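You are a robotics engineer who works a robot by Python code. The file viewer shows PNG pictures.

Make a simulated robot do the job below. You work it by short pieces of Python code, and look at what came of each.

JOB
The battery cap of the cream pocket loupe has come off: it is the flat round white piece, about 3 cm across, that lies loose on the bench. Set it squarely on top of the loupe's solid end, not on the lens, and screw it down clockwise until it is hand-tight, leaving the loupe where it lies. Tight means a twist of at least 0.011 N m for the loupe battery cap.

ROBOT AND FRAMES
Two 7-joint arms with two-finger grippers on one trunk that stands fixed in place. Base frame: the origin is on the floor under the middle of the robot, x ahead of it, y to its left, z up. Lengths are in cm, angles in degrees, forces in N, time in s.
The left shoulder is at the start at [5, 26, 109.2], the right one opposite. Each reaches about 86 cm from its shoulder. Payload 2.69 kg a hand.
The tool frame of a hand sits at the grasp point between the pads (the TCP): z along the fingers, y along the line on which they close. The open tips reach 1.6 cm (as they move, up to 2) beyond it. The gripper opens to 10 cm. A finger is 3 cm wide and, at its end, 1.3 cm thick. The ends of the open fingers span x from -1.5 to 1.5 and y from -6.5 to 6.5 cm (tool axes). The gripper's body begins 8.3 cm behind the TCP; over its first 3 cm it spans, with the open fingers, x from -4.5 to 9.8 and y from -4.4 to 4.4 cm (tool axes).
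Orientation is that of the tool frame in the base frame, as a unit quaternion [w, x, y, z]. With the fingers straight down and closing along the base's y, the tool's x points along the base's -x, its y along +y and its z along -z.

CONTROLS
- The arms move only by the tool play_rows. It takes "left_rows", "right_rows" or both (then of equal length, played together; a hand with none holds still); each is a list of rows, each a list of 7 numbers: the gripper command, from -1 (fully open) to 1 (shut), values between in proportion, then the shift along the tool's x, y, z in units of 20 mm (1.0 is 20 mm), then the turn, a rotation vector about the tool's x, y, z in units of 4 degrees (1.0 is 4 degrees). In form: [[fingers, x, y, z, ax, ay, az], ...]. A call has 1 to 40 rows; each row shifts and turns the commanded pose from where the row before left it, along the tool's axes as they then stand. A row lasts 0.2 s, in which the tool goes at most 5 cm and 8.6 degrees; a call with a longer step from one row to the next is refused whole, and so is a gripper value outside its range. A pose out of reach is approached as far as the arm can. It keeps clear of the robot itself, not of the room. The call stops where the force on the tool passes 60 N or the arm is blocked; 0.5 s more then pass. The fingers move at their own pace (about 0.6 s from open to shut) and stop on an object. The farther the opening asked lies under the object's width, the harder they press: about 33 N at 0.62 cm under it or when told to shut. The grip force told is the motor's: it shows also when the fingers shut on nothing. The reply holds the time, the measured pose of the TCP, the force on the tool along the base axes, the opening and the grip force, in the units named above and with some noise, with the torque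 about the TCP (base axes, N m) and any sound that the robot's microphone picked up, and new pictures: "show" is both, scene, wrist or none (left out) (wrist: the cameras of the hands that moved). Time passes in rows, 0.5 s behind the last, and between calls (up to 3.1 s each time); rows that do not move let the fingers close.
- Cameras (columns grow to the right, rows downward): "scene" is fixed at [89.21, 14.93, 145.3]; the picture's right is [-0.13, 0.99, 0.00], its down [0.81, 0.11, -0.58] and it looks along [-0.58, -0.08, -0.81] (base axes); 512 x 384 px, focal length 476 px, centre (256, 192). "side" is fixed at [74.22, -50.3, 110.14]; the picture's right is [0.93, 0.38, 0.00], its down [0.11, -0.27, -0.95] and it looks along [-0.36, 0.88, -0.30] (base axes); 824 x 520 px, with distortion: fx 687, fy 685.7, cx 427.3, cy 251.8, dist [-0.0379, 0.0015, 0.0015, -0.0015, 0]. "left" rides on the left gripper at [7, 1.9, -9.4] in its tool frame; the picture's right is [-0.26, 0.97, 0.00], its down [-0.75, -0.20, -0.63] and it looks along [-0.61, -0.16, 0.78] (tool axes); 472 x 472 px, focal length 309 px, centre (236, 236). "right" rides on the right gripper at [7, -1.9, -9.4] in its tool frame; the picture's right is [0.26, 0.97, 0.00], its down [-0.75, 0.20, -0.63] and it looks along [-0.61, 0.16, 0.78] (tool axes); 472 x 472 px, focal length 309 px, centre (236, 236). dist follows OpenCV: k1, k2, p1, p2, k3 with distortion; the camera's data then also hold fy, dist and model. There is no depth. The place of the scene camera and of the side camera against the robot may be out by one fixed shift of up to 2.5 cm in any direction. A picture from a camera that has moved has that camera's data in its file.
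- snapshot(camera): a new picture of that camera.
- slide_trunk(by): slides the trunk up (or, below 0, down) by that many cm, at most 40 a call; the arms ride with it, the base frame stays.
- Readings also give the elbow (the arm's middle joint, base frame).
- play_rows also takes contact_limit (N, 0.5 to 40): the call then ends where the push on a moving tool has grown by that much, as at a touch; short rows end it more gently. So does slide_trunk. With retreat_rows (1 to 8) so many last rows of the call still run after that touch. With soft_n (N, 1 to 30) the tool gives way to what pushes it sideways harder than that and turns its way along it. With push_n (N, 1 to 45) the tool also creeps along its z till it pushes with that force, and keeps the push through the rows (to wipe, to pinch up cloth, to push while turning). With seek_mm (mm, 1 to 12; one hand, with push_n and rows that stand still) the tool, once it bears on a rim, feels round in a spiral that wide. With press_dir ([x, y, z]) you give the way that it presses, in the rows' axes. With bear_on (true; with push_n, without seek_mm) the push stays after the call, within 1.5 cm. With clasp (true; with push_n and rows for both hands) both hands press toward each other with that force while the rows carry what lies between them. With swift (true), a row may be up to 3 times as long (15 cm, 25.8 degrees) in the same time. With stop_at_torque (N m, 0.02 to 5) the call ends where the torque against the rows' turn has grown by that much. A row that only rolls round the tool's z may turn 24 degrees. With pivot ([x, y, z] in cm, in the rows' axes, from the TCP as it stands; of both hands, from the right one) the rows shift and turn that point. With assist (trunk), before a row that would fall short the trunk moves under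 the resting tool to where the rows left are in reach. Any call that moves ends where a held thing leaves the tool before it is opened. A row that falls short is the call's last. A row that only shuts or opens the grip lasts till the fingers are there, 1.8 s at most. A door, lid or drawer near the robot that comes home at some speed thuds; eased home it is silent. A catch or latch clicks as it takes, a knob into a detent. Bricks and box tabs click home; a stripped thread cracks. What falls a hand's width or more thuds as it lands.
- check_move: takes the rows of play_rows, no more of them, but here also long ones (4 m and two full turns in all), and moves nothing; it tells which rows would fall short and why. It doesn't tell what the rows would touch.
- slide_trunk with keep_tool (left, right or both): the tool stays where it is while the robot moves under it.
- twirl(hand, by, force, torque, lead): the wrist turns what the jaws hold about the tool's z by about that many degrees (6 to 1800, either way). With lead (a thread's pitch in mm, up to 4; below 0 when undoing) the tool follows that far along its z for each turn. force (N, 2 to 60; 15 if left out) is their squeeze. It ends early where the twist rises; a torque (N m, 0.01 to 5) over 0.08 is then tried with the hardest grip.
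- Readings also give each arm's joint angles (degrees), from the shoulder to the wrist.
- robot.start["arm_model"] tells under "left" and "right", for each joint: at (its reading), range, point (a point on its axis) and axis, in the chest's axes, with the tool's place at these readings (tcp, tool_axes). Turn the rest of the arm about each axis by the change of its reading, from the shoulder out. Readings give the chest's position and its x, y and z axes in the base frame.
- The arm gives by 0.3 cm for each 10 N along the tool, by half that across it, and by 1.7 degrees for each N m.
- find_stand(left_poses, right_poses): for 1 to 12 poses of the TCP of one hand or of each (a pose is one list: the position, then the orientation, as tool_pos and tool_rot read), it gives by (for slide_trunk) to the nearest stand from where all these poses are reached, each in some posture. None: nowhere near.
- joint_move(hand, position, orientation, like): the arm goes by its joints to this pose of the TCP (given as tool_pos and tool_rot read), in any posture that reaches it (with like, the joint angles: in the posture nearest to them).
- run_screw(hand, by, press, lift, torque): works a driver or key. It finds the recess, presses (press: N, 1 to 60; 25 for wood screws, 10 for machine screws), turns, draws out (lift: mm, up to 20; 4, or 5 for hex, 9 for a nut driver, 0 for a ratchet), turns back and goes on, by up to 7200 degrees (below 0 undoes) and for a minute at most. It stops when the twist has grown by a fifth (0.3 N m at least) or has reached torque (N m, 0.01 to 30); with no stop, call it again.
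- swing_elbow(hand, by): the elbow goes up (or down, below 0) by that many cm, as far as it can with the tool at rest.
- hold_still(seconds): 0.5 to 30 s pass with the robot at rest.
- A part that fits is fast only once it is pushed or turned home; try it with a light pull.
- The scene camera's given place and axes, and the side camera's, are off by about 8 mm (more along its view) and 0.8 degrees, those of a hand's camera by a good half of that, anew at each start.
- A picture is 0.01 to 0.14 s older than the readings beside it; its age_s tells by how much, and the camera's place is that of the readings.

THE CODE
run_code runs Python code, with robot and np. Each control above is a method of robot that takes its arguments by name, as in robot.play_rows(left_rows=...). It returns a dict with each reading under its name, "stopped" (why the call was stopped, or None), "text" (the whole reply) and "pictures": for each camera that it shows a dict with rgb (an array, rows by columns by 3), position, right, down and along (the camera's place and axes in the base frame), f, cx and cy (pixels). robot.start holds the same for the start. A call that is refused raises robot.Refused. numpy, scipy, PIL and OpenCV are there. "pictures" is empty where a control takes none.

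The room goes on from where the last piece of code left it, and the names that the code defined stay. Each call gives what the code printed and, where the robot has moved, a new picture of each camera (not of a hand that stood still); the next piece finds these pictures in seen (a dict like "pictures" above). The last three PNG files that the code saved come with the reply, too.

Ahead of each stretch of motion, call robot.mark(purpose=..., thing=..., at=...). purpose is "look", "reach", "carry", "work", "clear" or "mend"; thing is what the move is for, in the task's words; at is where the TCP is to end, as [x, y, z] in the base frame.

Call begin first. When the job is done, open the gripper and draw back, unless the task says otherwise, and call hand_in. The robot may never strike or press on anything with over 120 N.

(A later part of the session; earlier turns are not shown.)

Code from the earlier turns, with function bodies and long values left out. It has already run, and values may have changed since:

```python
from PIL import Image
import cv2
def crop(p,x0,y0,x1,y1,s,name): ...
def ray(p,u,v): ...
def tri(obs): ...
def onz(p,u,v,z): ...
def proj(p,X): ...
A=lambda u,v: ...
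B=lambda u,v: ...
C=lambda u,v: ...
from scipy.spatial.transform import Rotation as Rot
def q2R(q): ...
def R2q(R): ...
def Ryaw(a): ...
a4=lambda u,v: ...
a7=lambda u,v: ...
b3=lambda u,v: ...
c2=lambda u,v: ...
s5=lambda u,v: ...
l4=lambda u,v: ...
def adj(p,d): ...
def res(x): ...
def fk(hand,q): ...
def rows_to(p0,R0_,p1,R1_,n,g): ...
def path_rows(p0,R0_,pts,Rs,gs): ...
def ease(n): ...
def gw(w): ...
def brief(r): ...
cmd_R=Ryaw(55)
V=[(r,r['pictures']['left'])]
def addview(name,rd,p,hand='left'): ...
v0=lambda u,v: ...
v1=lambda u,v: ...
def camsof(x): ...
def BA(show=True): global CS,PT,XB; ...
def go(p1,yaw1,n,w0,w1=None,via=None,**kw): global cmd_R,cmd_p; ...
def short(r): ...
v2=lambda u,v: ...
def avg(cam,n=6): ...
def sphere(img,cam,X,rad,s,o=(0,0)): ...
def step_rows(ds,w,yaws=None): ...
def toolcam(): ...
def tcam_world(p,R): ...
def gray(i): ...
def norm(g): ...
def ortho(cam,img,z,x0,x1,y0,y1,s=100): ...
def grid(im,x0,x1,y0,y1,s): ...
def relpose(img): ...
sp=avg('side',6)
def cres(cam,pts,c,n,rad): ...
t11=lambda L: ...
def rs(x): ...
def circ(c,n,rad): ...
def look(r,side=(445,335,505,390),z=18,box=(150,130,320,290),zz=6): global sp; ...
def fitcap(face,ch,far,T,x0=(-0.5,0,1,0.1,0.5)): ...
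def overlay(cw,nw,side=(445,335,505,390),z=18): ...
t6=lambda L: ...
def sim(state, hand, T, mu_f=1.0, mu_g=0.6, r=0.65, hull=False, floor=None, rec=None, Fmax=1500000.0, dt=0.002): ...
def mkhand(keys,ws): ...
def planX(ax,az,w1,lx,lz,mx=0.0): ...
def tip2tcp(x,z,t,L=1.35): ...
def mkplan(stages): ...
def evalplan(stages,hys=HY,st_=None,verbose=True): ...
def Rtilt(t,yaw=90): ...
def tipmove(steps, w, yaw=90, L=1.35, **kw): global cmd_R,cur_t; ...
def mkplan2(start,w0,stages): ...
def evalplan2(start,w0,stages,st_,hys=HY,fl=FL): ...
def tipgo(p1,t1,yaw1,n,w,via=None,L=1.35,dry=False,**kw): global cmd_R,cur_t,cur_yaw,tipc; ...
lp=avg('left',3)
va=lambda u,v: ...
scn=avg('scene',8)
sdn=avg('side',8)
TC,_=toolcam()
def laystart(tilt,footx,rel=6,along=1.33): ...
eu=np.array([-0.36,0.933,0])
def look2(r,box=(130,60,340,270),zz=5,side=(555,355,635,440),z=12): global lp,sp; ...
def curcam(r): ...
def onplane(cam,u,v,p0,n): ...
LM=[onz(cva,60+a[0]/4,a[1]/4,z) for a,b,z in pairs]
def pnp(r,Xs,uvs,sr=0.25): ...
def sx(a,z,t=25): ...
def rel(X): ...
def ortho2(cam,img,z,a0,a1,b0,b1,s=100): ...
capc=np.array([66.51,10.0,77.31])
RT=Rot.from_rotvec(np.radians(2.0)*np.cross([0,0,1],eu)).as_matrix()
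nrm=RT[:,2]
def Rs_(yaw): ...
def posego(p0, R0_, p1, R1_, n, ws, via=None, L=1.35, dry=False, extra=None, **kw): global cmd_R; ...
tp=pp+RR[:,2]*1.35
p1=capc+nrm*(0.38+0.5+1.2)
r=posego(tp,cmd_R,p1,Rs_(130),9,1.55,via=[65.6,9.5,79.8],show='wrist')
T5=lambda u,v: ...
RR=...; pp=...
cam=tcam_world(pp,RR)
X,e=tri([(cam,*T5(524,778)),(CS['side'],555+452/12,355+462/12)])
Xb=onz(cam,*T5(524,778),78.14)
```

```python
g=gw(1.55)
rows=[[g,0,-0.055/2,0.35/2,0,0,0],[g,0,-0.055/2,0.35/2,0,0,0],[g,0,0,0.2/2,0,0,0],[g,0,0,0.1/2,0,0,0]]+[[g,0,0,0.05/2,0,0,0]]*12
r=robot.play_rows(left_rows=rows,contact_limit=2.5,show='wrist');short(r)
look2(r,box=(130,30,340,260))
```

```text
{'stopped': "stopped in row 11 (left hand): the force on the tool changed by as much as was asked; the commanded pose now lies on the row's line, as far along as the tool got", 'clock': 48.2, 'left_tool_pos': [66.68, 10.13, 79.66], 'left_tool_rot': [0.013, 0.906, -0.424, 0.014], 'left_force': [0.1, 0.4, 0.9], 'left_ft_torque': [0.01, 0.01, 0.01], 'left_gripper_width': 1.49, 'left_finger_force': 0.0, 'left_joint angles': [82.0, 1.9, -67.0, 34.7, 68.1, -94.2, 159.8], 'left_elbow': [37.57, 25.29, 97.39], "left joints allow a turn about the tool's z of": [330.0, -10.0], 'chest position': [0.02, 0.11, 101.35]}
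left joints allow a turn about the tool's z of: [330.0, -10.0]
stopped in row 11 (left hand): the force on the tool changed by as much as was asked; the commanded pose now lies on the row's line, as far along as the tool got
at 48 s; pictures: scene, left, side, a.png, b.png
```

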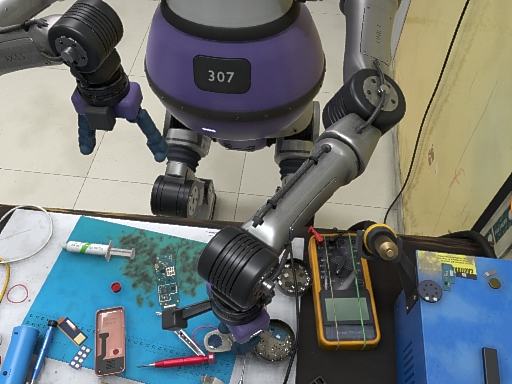

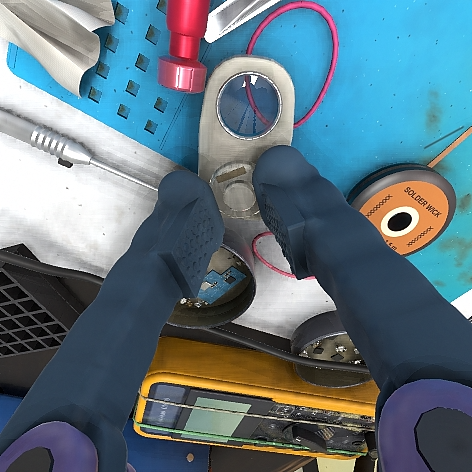

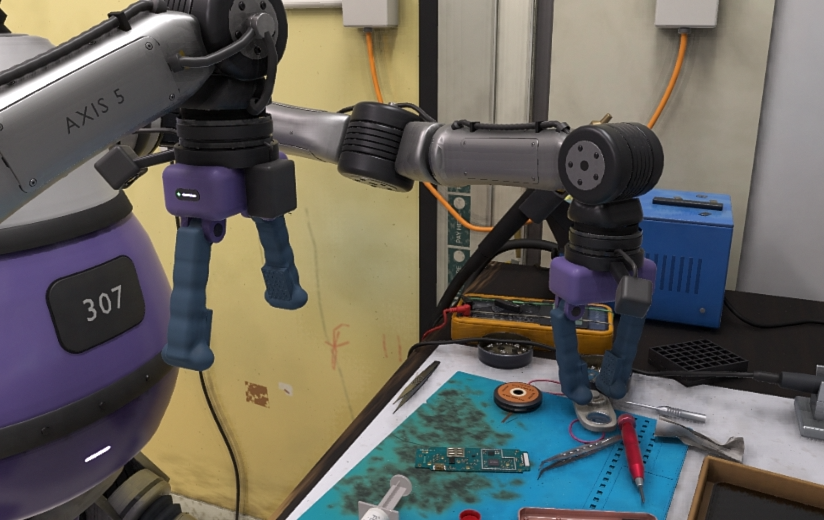

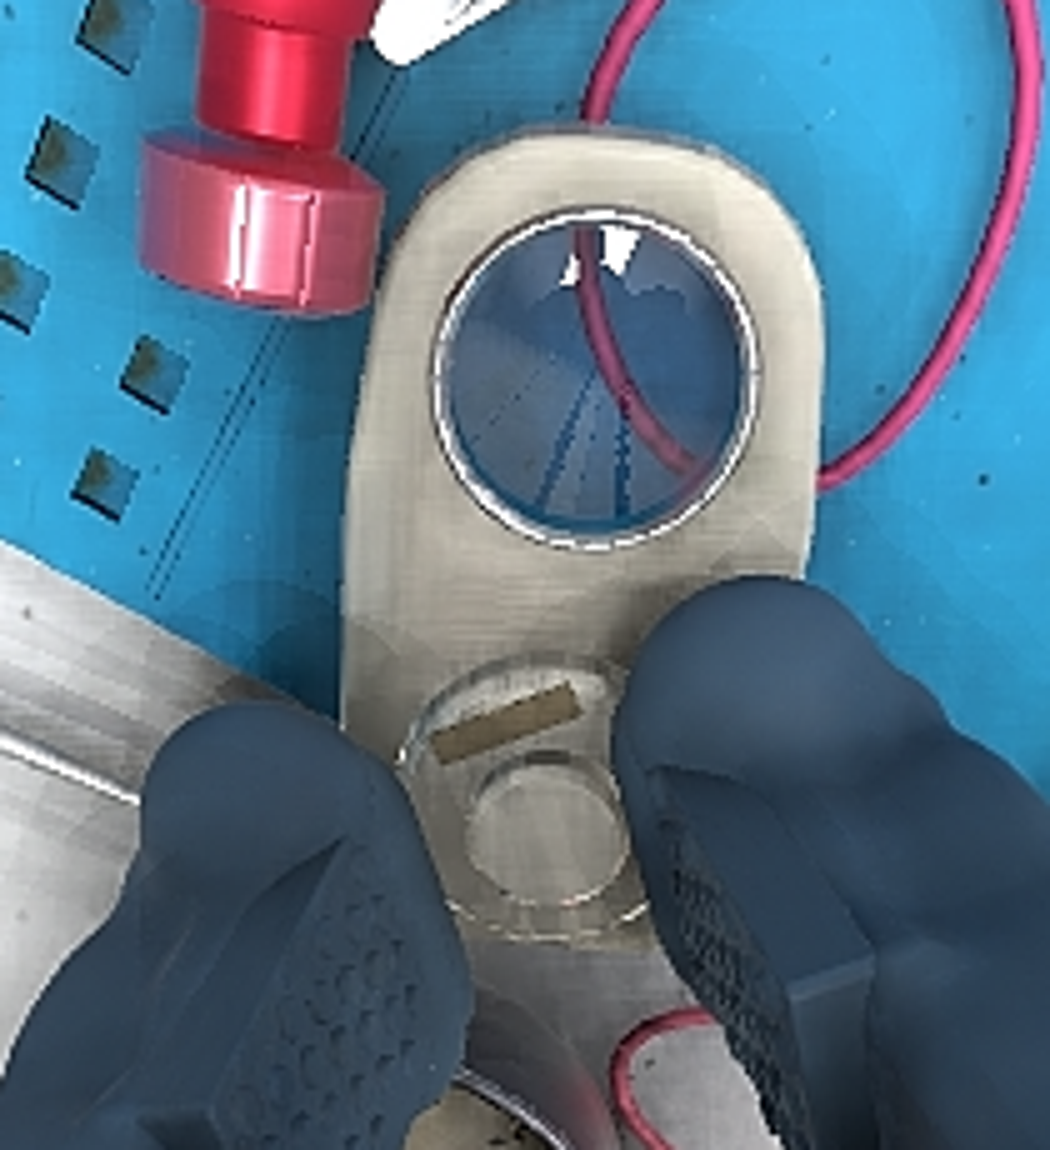

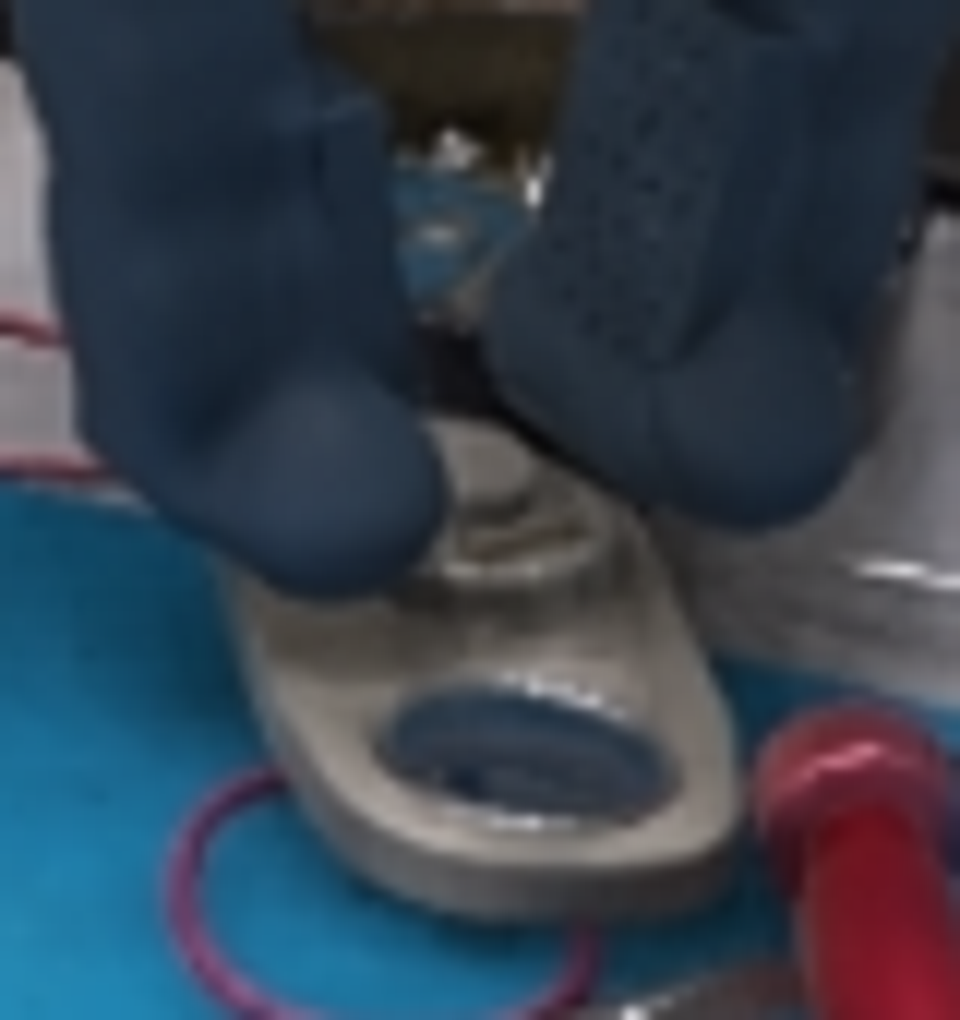

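```python
print('boss tool',onz(TC,*T5(547,836),1.5).round(2))
sp_ref=sp
robot.mark(purpose='work',thing='loupe battery cap',at=[66.55,10.1,79.6])
rows=[[g,0,0,0,0,0,0]]*2+[[g,0,0,0,0,0,a] for a in(1.5,2.5,3,3,3,2.5,2)]
r=robot.play_rows(left_rows=rows,push_n=4,bear_on=True,stop_at_torque=0.08,show='wrist');short(r)
look2(r,box=(110,60,370,290),zz=4)
```

```text
boss tool [0.09 0.1  1.5 ]
{'stopped': None, 'clock': 50.4, 'left_tool_pos': [66.74, 10.14, 79.46], 'left_tool_rot': [-0.004, -0.5, 0.866, -0.015], 'left_force': [0.4, 0.0, 3.2], 'left_still pressing with': 4, 'left_ft_torque': [0.0, 0.02, -0.01], 'left_gripper_width': 1.48, 'left_finger_force': 0.0, 'left_joint angles': [82.4, 1.2, -67.8, 33.2, 68.6, -94.1, 89.6], 'left_elbow': [37.74, 25.17, 97.57], "left joints allow a turn about the tool's z of": [260.0, -80.0], 'chest position': [-0.0, 0.09, 101.36]}
left joints allow a turn about the tool's z of: [260.0, -80.0]
at 50 s; pictures: scene, left, side, a.png, b.png
```

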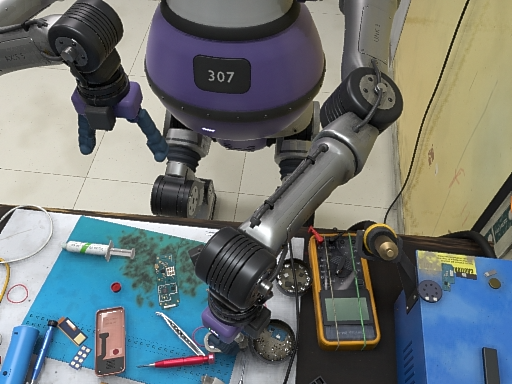

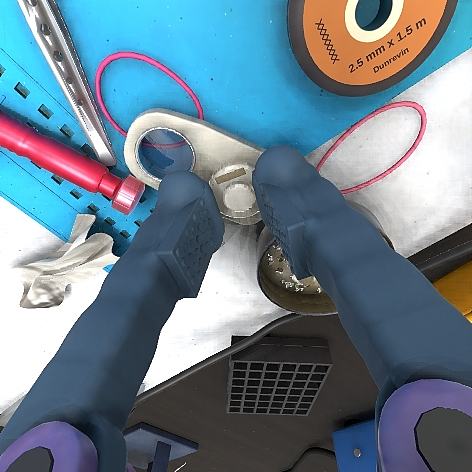

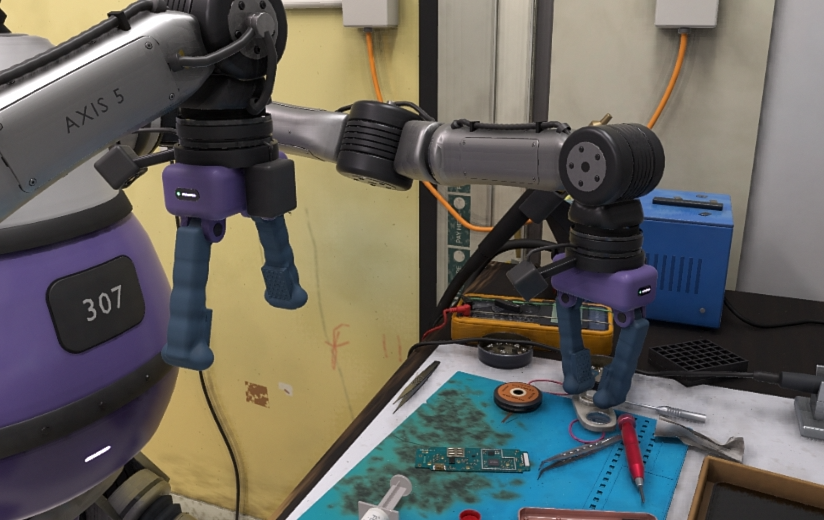

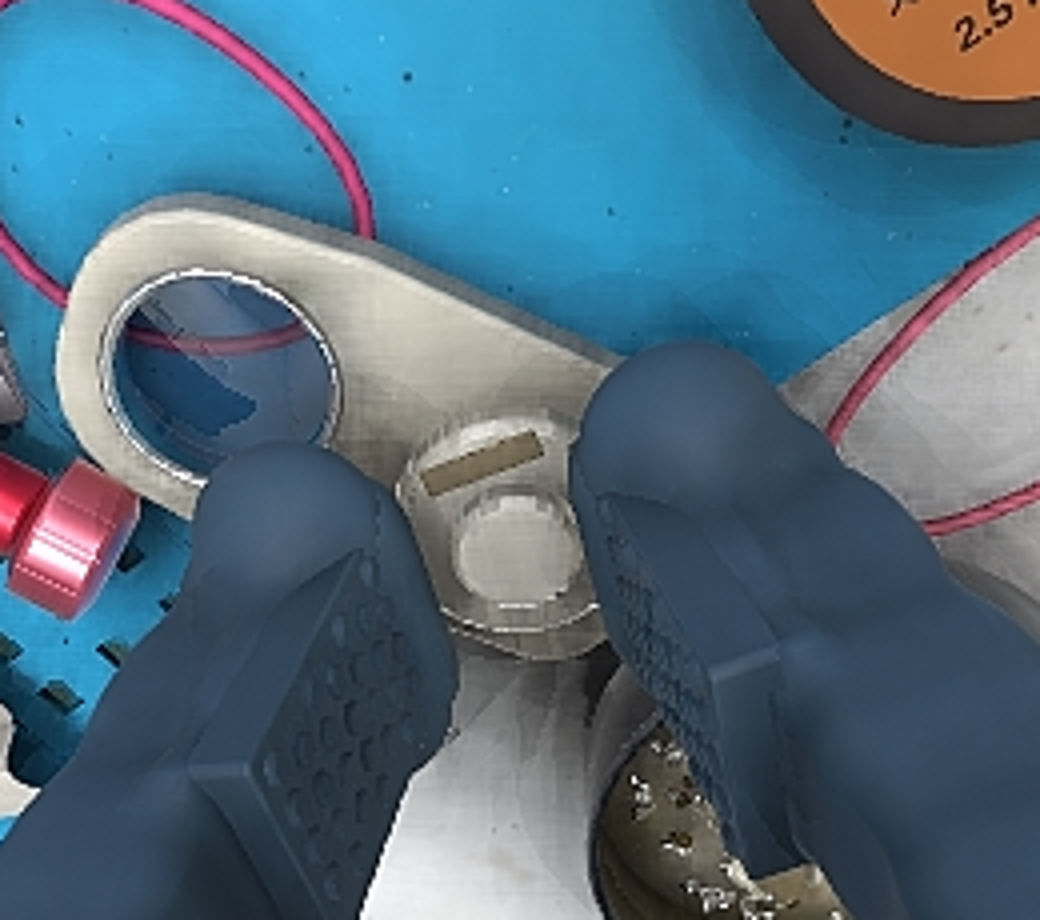

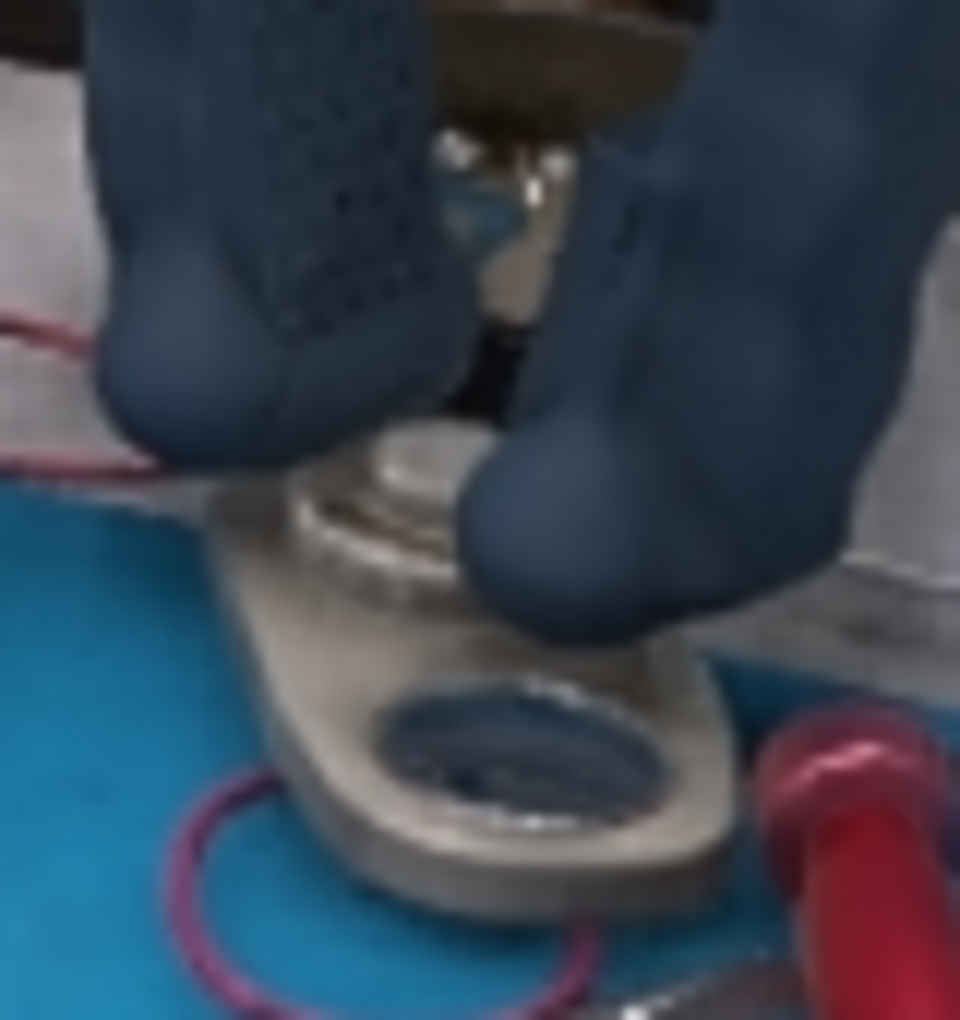

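```python
rows=[[g,0,0,0,0,0,a] for a in(1.5,2.5,3,3,3,3,3,3,3,3,2.5,2)]
r=robot.play_rows(left_rows=rows,push_n=4,bear_on=True,stop_at_torque=0.025,show='wrist');short(r)
look2(r,box=(110,60,370,290),zz=4)
```

```text
{'stopped': 'stopped in row 12 (left hand): the torque grew by the amount asked; the commanded pose is now the measured one', 'clock': 53.3, 'left_tool_pos': [66.66, 10.13, 79.39], 'left_tool_rot': [0.013, 0.464, 0.886, -0.011], 'left_force': [0.4, 0.4, 2.5], 'left_ft_torque': [0.03, -0.03, -0.02], 'left_gripper_width': 1.53, 'left_finger_force': 0.2, 'left_joint angles': [82.3, 2.0, -68.4, 34.6, 69.2, -93.8, -25.0], 'left_elbow': [37.84, 25.18, 97.55], "left joints allow a turn about the tool's z of": [140.0, -200.0], 'chest position': [0.01, 0.11, 101.35]}
left joints allow a turn about the tool's z of: [140.0, -200.0]
stopped in row 12 (left hand): the torque grew by the amount asked; the commanded pose is now the measured one
at 53 s; pictures: scene, left, side, a.png, b.png
```

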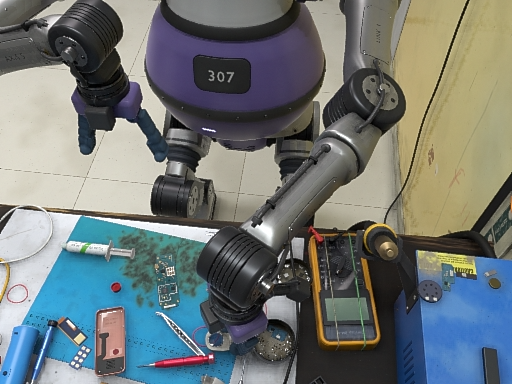

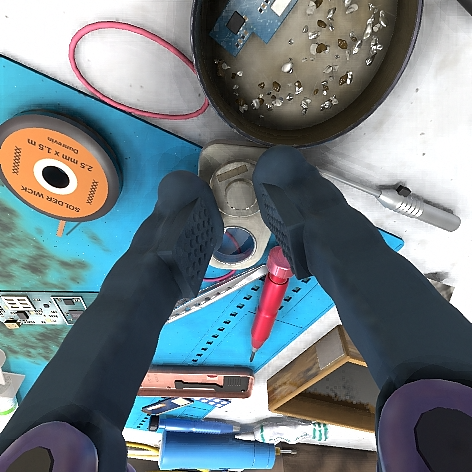

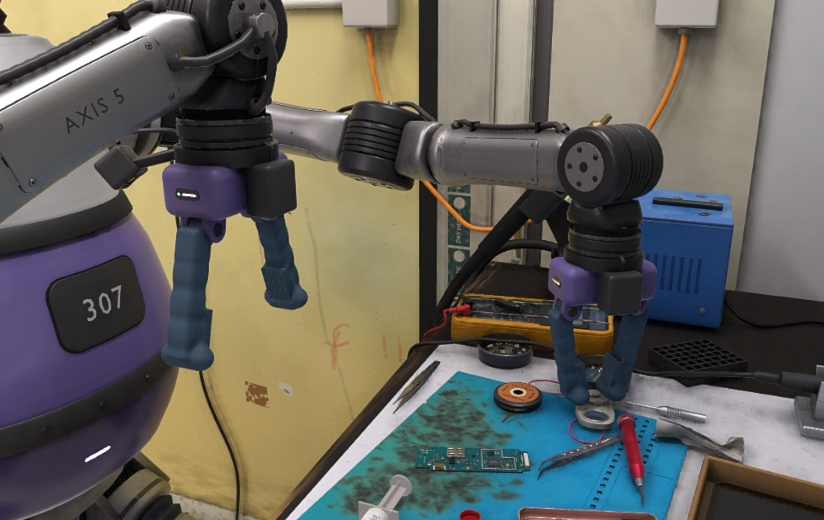

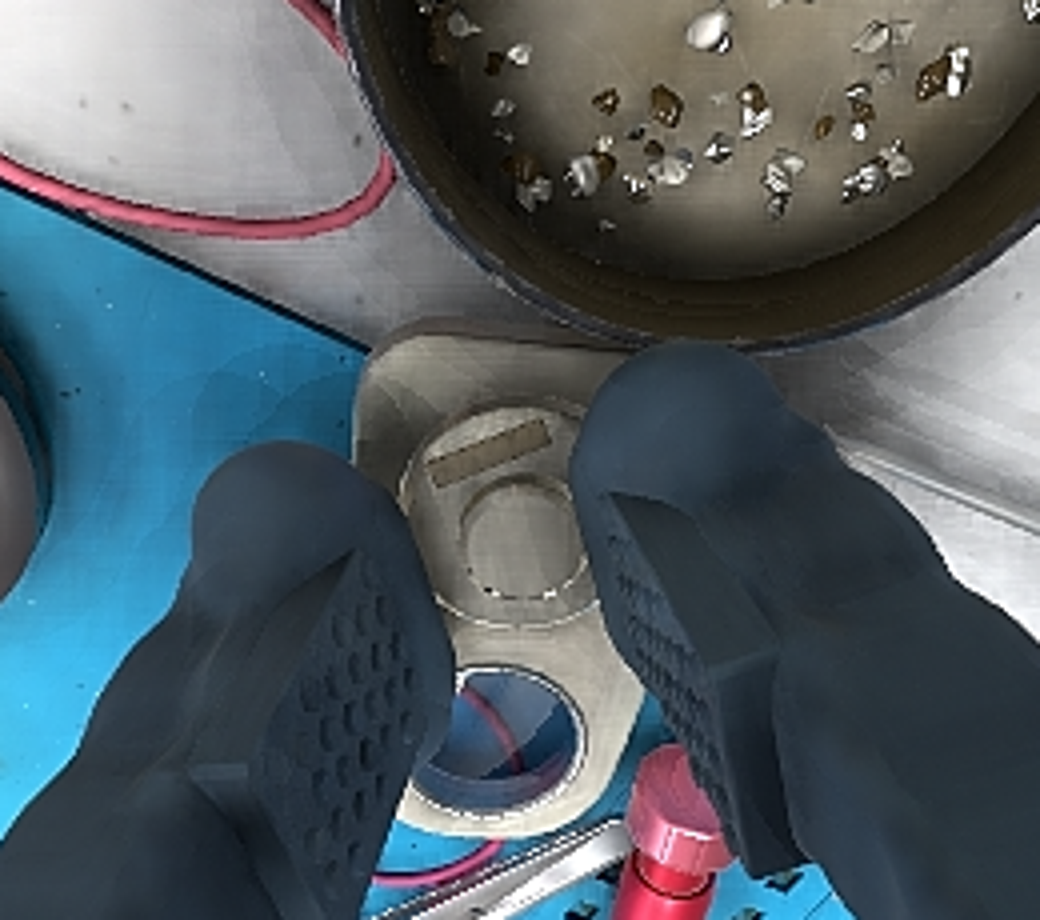

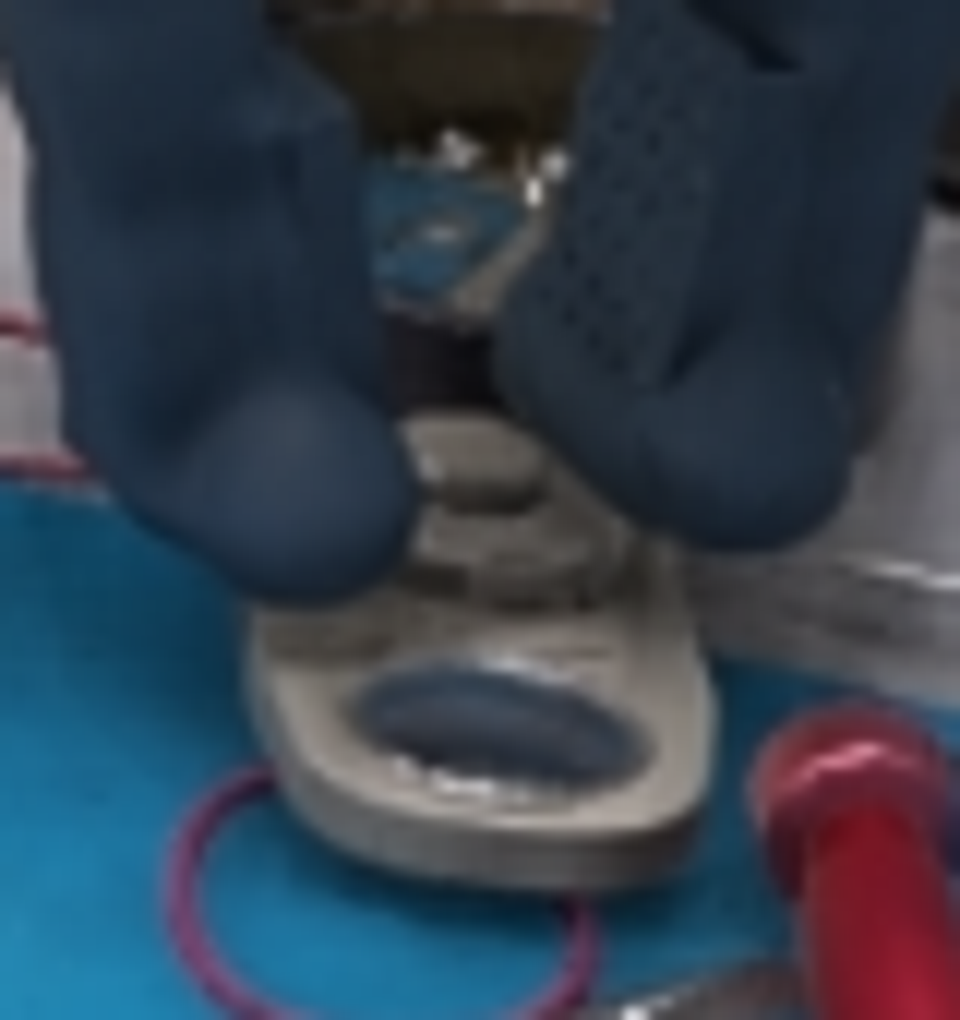

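```python
cam=curcam(r)
Image.fromarray(np.vstack([ortho2(cam,lp['rgb'],77.3,-2.5,2.5,-5.5,3.5,s=110),ortho2(cam,lp['rgb'],77.72,-2.5,2.5,-5.5,3.5,s=110)])).save('a.png')
box=(545,340,660,445)
A1=cv2.resize(sdn['rgb'][box[1]:box[3],box[0]:box[2]],None,fx=6,fy=6,interpolation=cv2.INTER_CUBIC);A2=cv2.resize(sp['rgb'][box[1]:box[3],box[0]:box[2]],None,fx=6,fy=6,interpolation=cv2.INTER_CUBIC)
Image.fromarray(np.hstack([A1,A2])).save('b.png')
sc2=avg('scene',5)
A1=cv2.resize(scn['rgb'][305:375,185:305],None,fx=8,fy=8,interpolation=cv2.INTER_CUBIC);A2=cv2.resize(sc2['rgb'][305:375,185:305],None,fx=8,fy=8,interpolation=cv2.INTER_CUBIC)
Image.fromarray(np.vstack([A1,A2])).save('c.png')
```

```text
at 53 s; pictures: a.png, b.png, c.png
```

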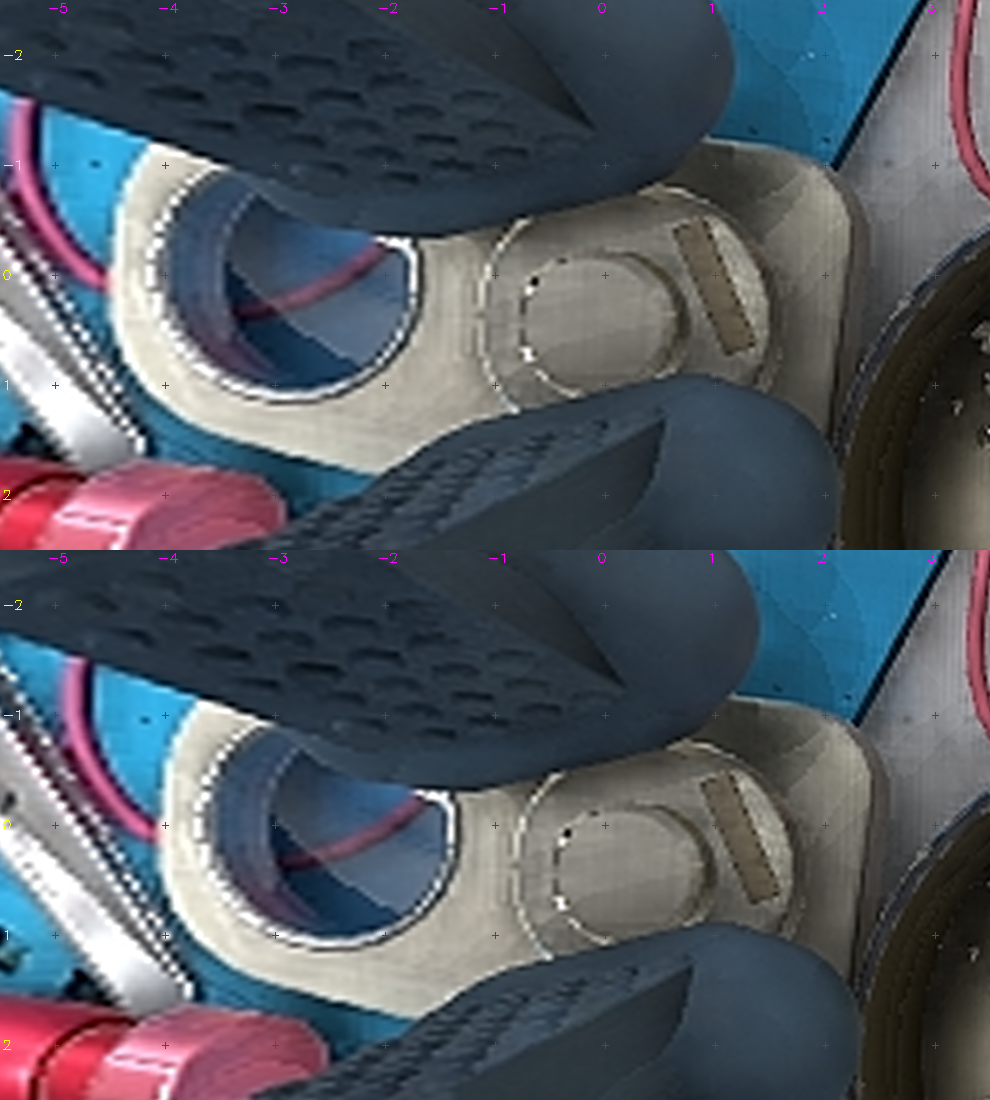

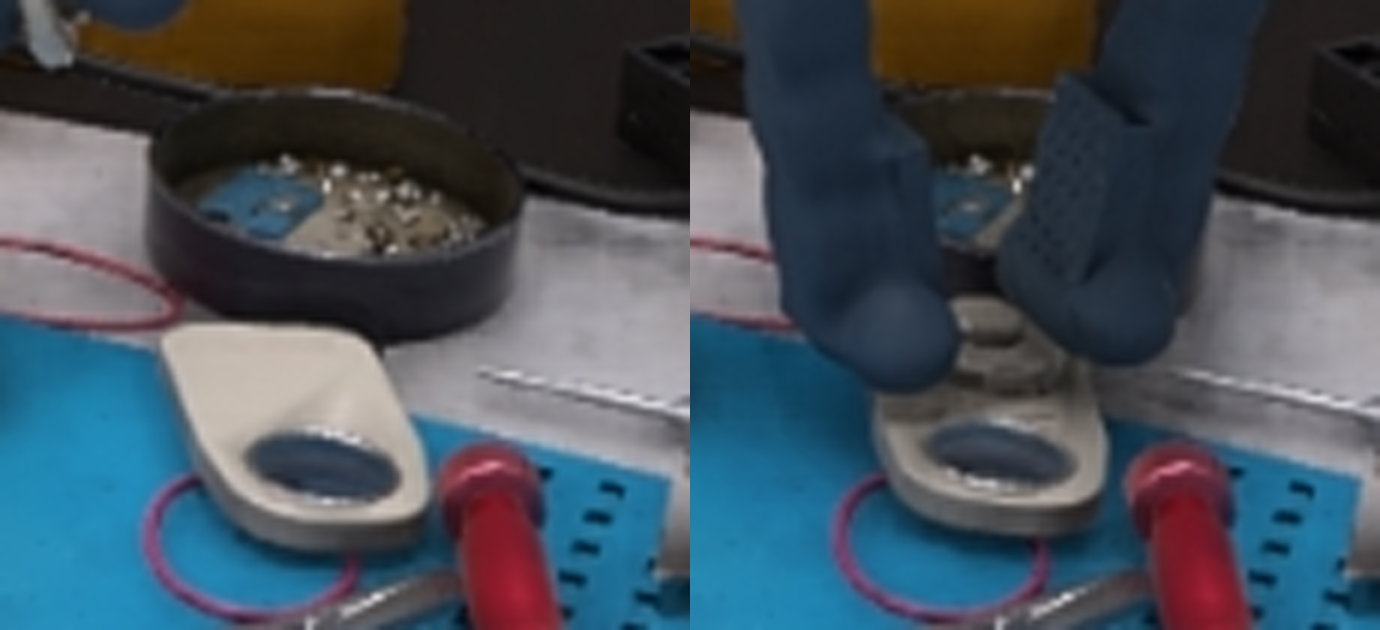

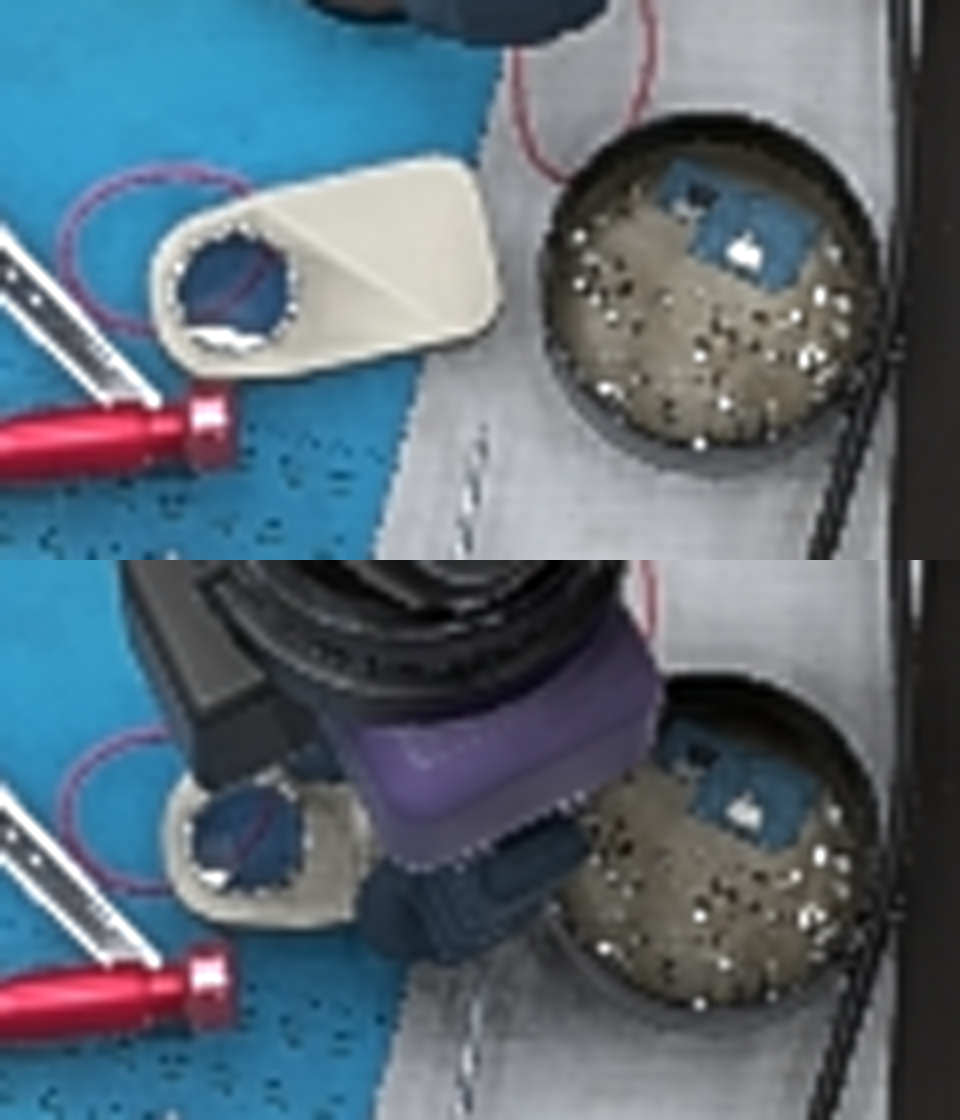

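```python
V185=(r,lp,sp,sc2)
b=onz(TC,110+522/4,60+541/4,1.5);print(b)
rows=[[g,0,0,0,0,0,0]]*2+[[g,0,0,0,0,0,0.75]]*5
r=robot.play_rows(left_rows=rows,push_n=6,bear_on=True,stop_at_torque=0.04,pivot=[float(b[0]),float(b[1]),2.0],show='wrist');short(r)
look2(r,box=(110,60,370,290),zz=4)
```

```text
[0.16364777 0.16523913 1.5       ]
{'stopped': 'stopped in row 5 (left hand): the torque grew by the amount asked; the commanded pose is now the measured one', 'clock': 54.7, 'left_tool_pos': [66.64, 10.14, 79.37], 'left_tool_rot': [0.016, 0.491, 0.871, -0.008], 'left_force': [0.0, 1.1, 3.5], 'left_ft_torque': [0.03, -0.02, -0.01], 'left_gripper_width': 1.53, 'left_finger_force': 0.0, 'left_joint angles': [82.1, 2.3, -68.3, 35.5, 68.9, -93.8, -28.0], 'left_elbow': [37.81, 25.56, 97.58], "left joints allow a turn about the tool's z of": [140.0, -200.0], 'chest position': [0.01, 0.11, 101.35]}
left joints allow a turn about the tool's z of: [140.0, -200.0]
stopped in row 5 (left hand): the torque grew by the amount asked; the commanded pose is now the measured one
at 55 s; pictures: scene, left, side, a.png, b.png
```

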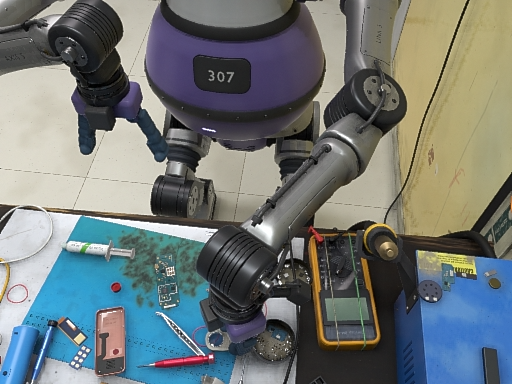

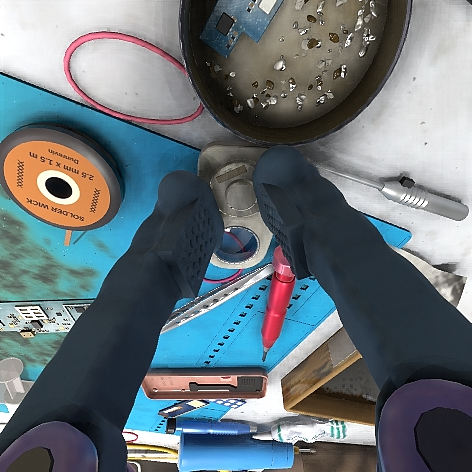

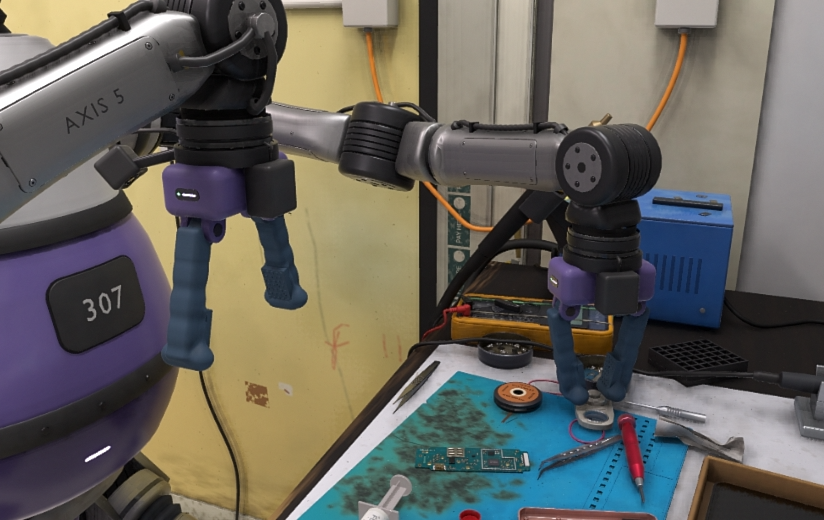

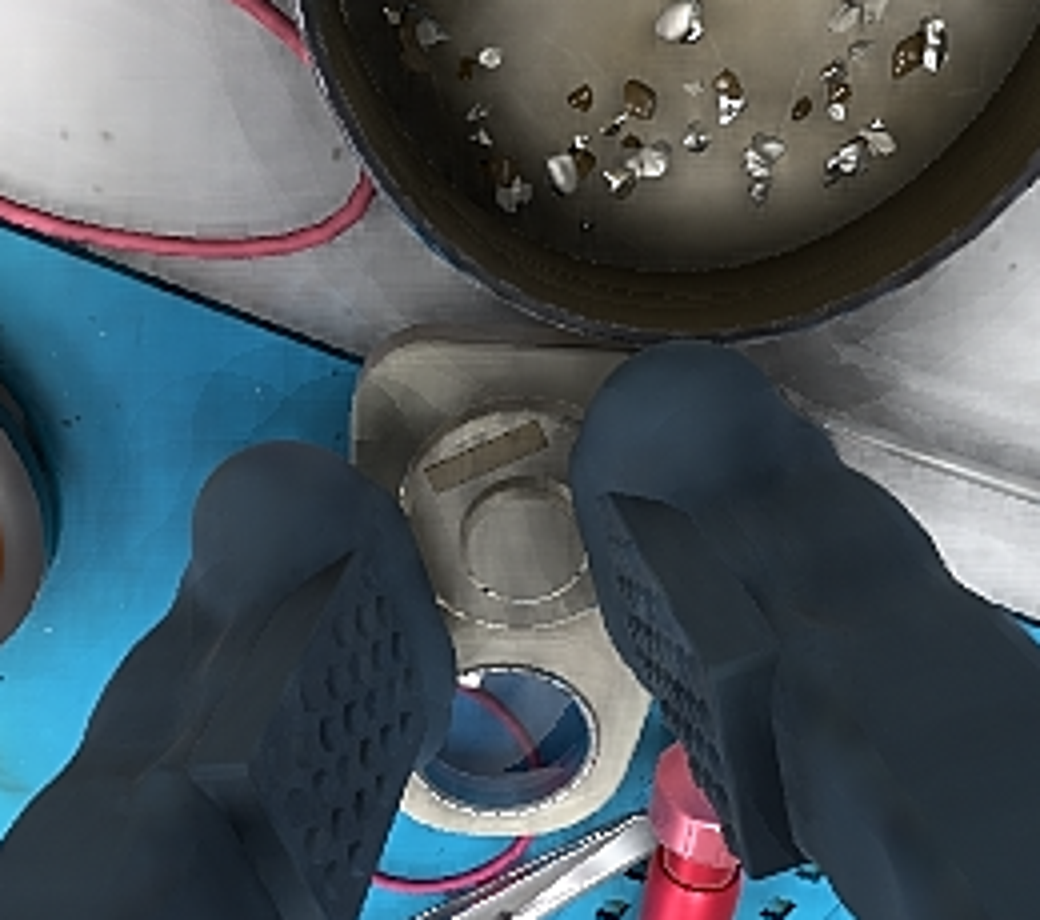

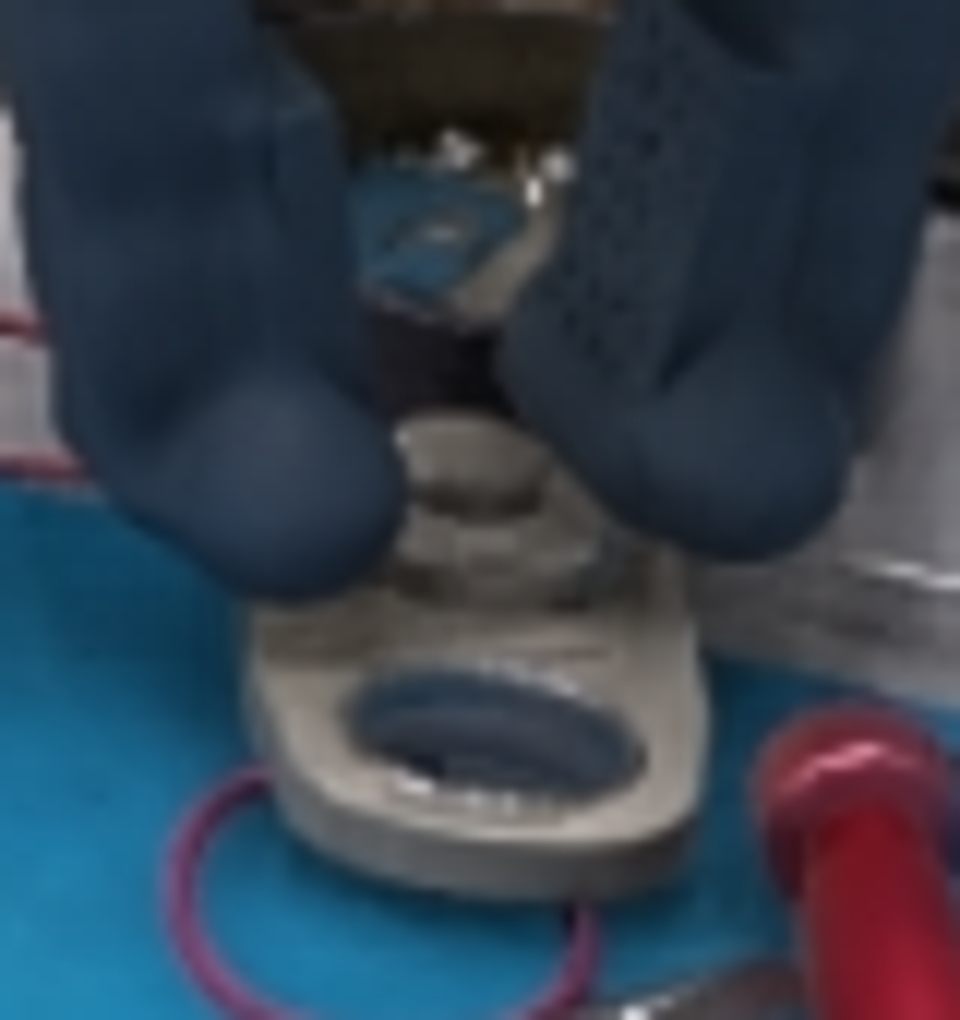

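```python
def toolortho(img,z,s=120):
    a=np.arange(-3.8,2.6,1/s);b=np.arange(-1.9,1.9,1/s)
    Y,X=np.meshgrid(b,-a[::-1]*-1);X=X[::-1]*1
    X=np.repeat(a[::-1,None],len(b),1)
    d=np.stack([X,Y,np.full_like(X,z)],-1)-TC['position'];w=d@TC['along']
    u=236+309.1*(d@TC['right'])/w-.5;v=236+309.1*(d@TC['down'])/w-.5
    return cv2.remap(img,u.astype(np.float32),v.astype(np.float32),cv2.INTER_CUBIC)
lp2=avg('left',6)
ims=[toolortho(x,1.87) for x in(V[-4][1]['rgb'],V185[1]['rgb'],lp2['rgb'])]
ims=[np.clip(x.astype(float)*(1.0 if i==0 else 1.45),0,255).astype(np.uint8) for i,x in enumerate(ims)]
Image.fromarray(np.hstack(ims)).save('a.png')
for x in ims:
    sub=x[140:300,110:380].astype(float);m_=((sub[...,0]-sub[...,2])>32)&(sub.sum(-1)<520)
    n_,lab,st_,ce=cv2.connectedComponentsWithStats(m_.astype(np.uint8));k=1+st_[1:,4].argmax();yy,xx=np.nonzero(lab==k)
    w_,v_=np.linalg.eigh(np.cov(xx,yy));print(len(xx),xx.mean().round(1),yy.mean().round(1),np.degrees(np.arctan(v_[1,1]/v_[0,1])).round(1))
for rr in(V185[0],r):
    R_=q2R(rr['left_tool_rot']);print('yaw',np.degrees(np.arctan2(-R_[1,0],-R_[0,0])).round(1))
```

```text
code59:16: RuntimeWarning: Degrees of freedom <= 0 for slice
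  w_,v_=np.linalg.eigh(np.cov(xx,yy));print(len(xx),xx.mean().round(1),yy.mean().round(1),np.degrees(np.arctan(v_[1,1]/v_[0,1])).round(1))
numpy/lib/_function_base_impl.py:2914: RuntimeWarning: divide by zero encountered in divide
  c *= np.true_divide(1, fact)
numpy/lib/_function_base_impl.py:2914: RuntimeWarning: invalid value encountered in multiply
  c *= np.true_divide(1, fact)
1 139.0 51.0 nan
637 123.2 45.5 -2.9
4 139.8 44.2 -18.4
yaw -55.3
yaw -58.8
at 55 s; pictures: a.png
```

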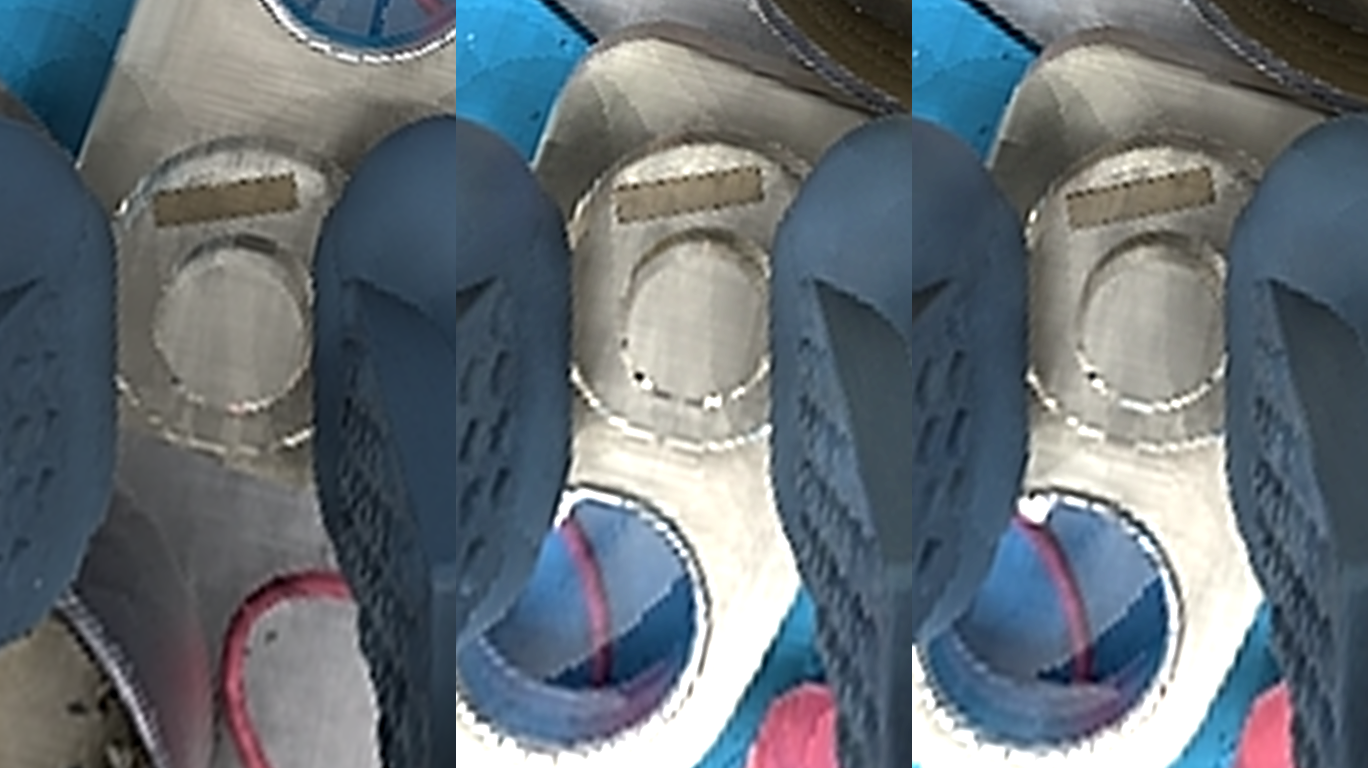

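```python
robot.mark(purpose='clear',thing='loupe battery cap',at=[66.6,10.2,82.9])
rows=[[g,0,0,-0.15,0,0,0],[g,0,0,-0.35,0,0,0],[g,0,0,-0.45,0,0,0],[gw(4.5),0,0,-0.45,0,0,0],[gw(4.5),0,0,-0.35,0,0,0]]
r=robot.play_rows(left_rows=rows,show='wrist');short(r)
lp=avg('left',6);sp=avg('side',10);V.append((r,lp))
crop(lp,175,100,305,240,8,'a.png');crop(sp,562,378,626,438,17,'b.png')
```

```text
{'stopped': None, 'clock': 56.0, 'left_tool_pos': [66.51, 10.29, 82.83], 'left_tool_rot': [0.016, 0.491, 0.871, -0.009], 'left_force': [-0.3, -0.1, 0.0], 'left_ft_torque': [-0.01, -0.02, 0.02], 'left_gripper_width': 4.5, 'left_finger_force': 0.1, 'left_joint angles': [84.8, 2.3, -67.0, 35.7, 69.4, -97.0, -27.9], 'left_elbow': [38.15, 25.5, 99.14], "left joints allow a turn about the tool's z of": [140.0, -200.0], 'chest position': [0.02, 0.11, 101.36]}
left joints allow a turn about the tool's z of: [140.0, -200.0]
at 56 s; pictures: scene, left, side, a.png, b.png
```

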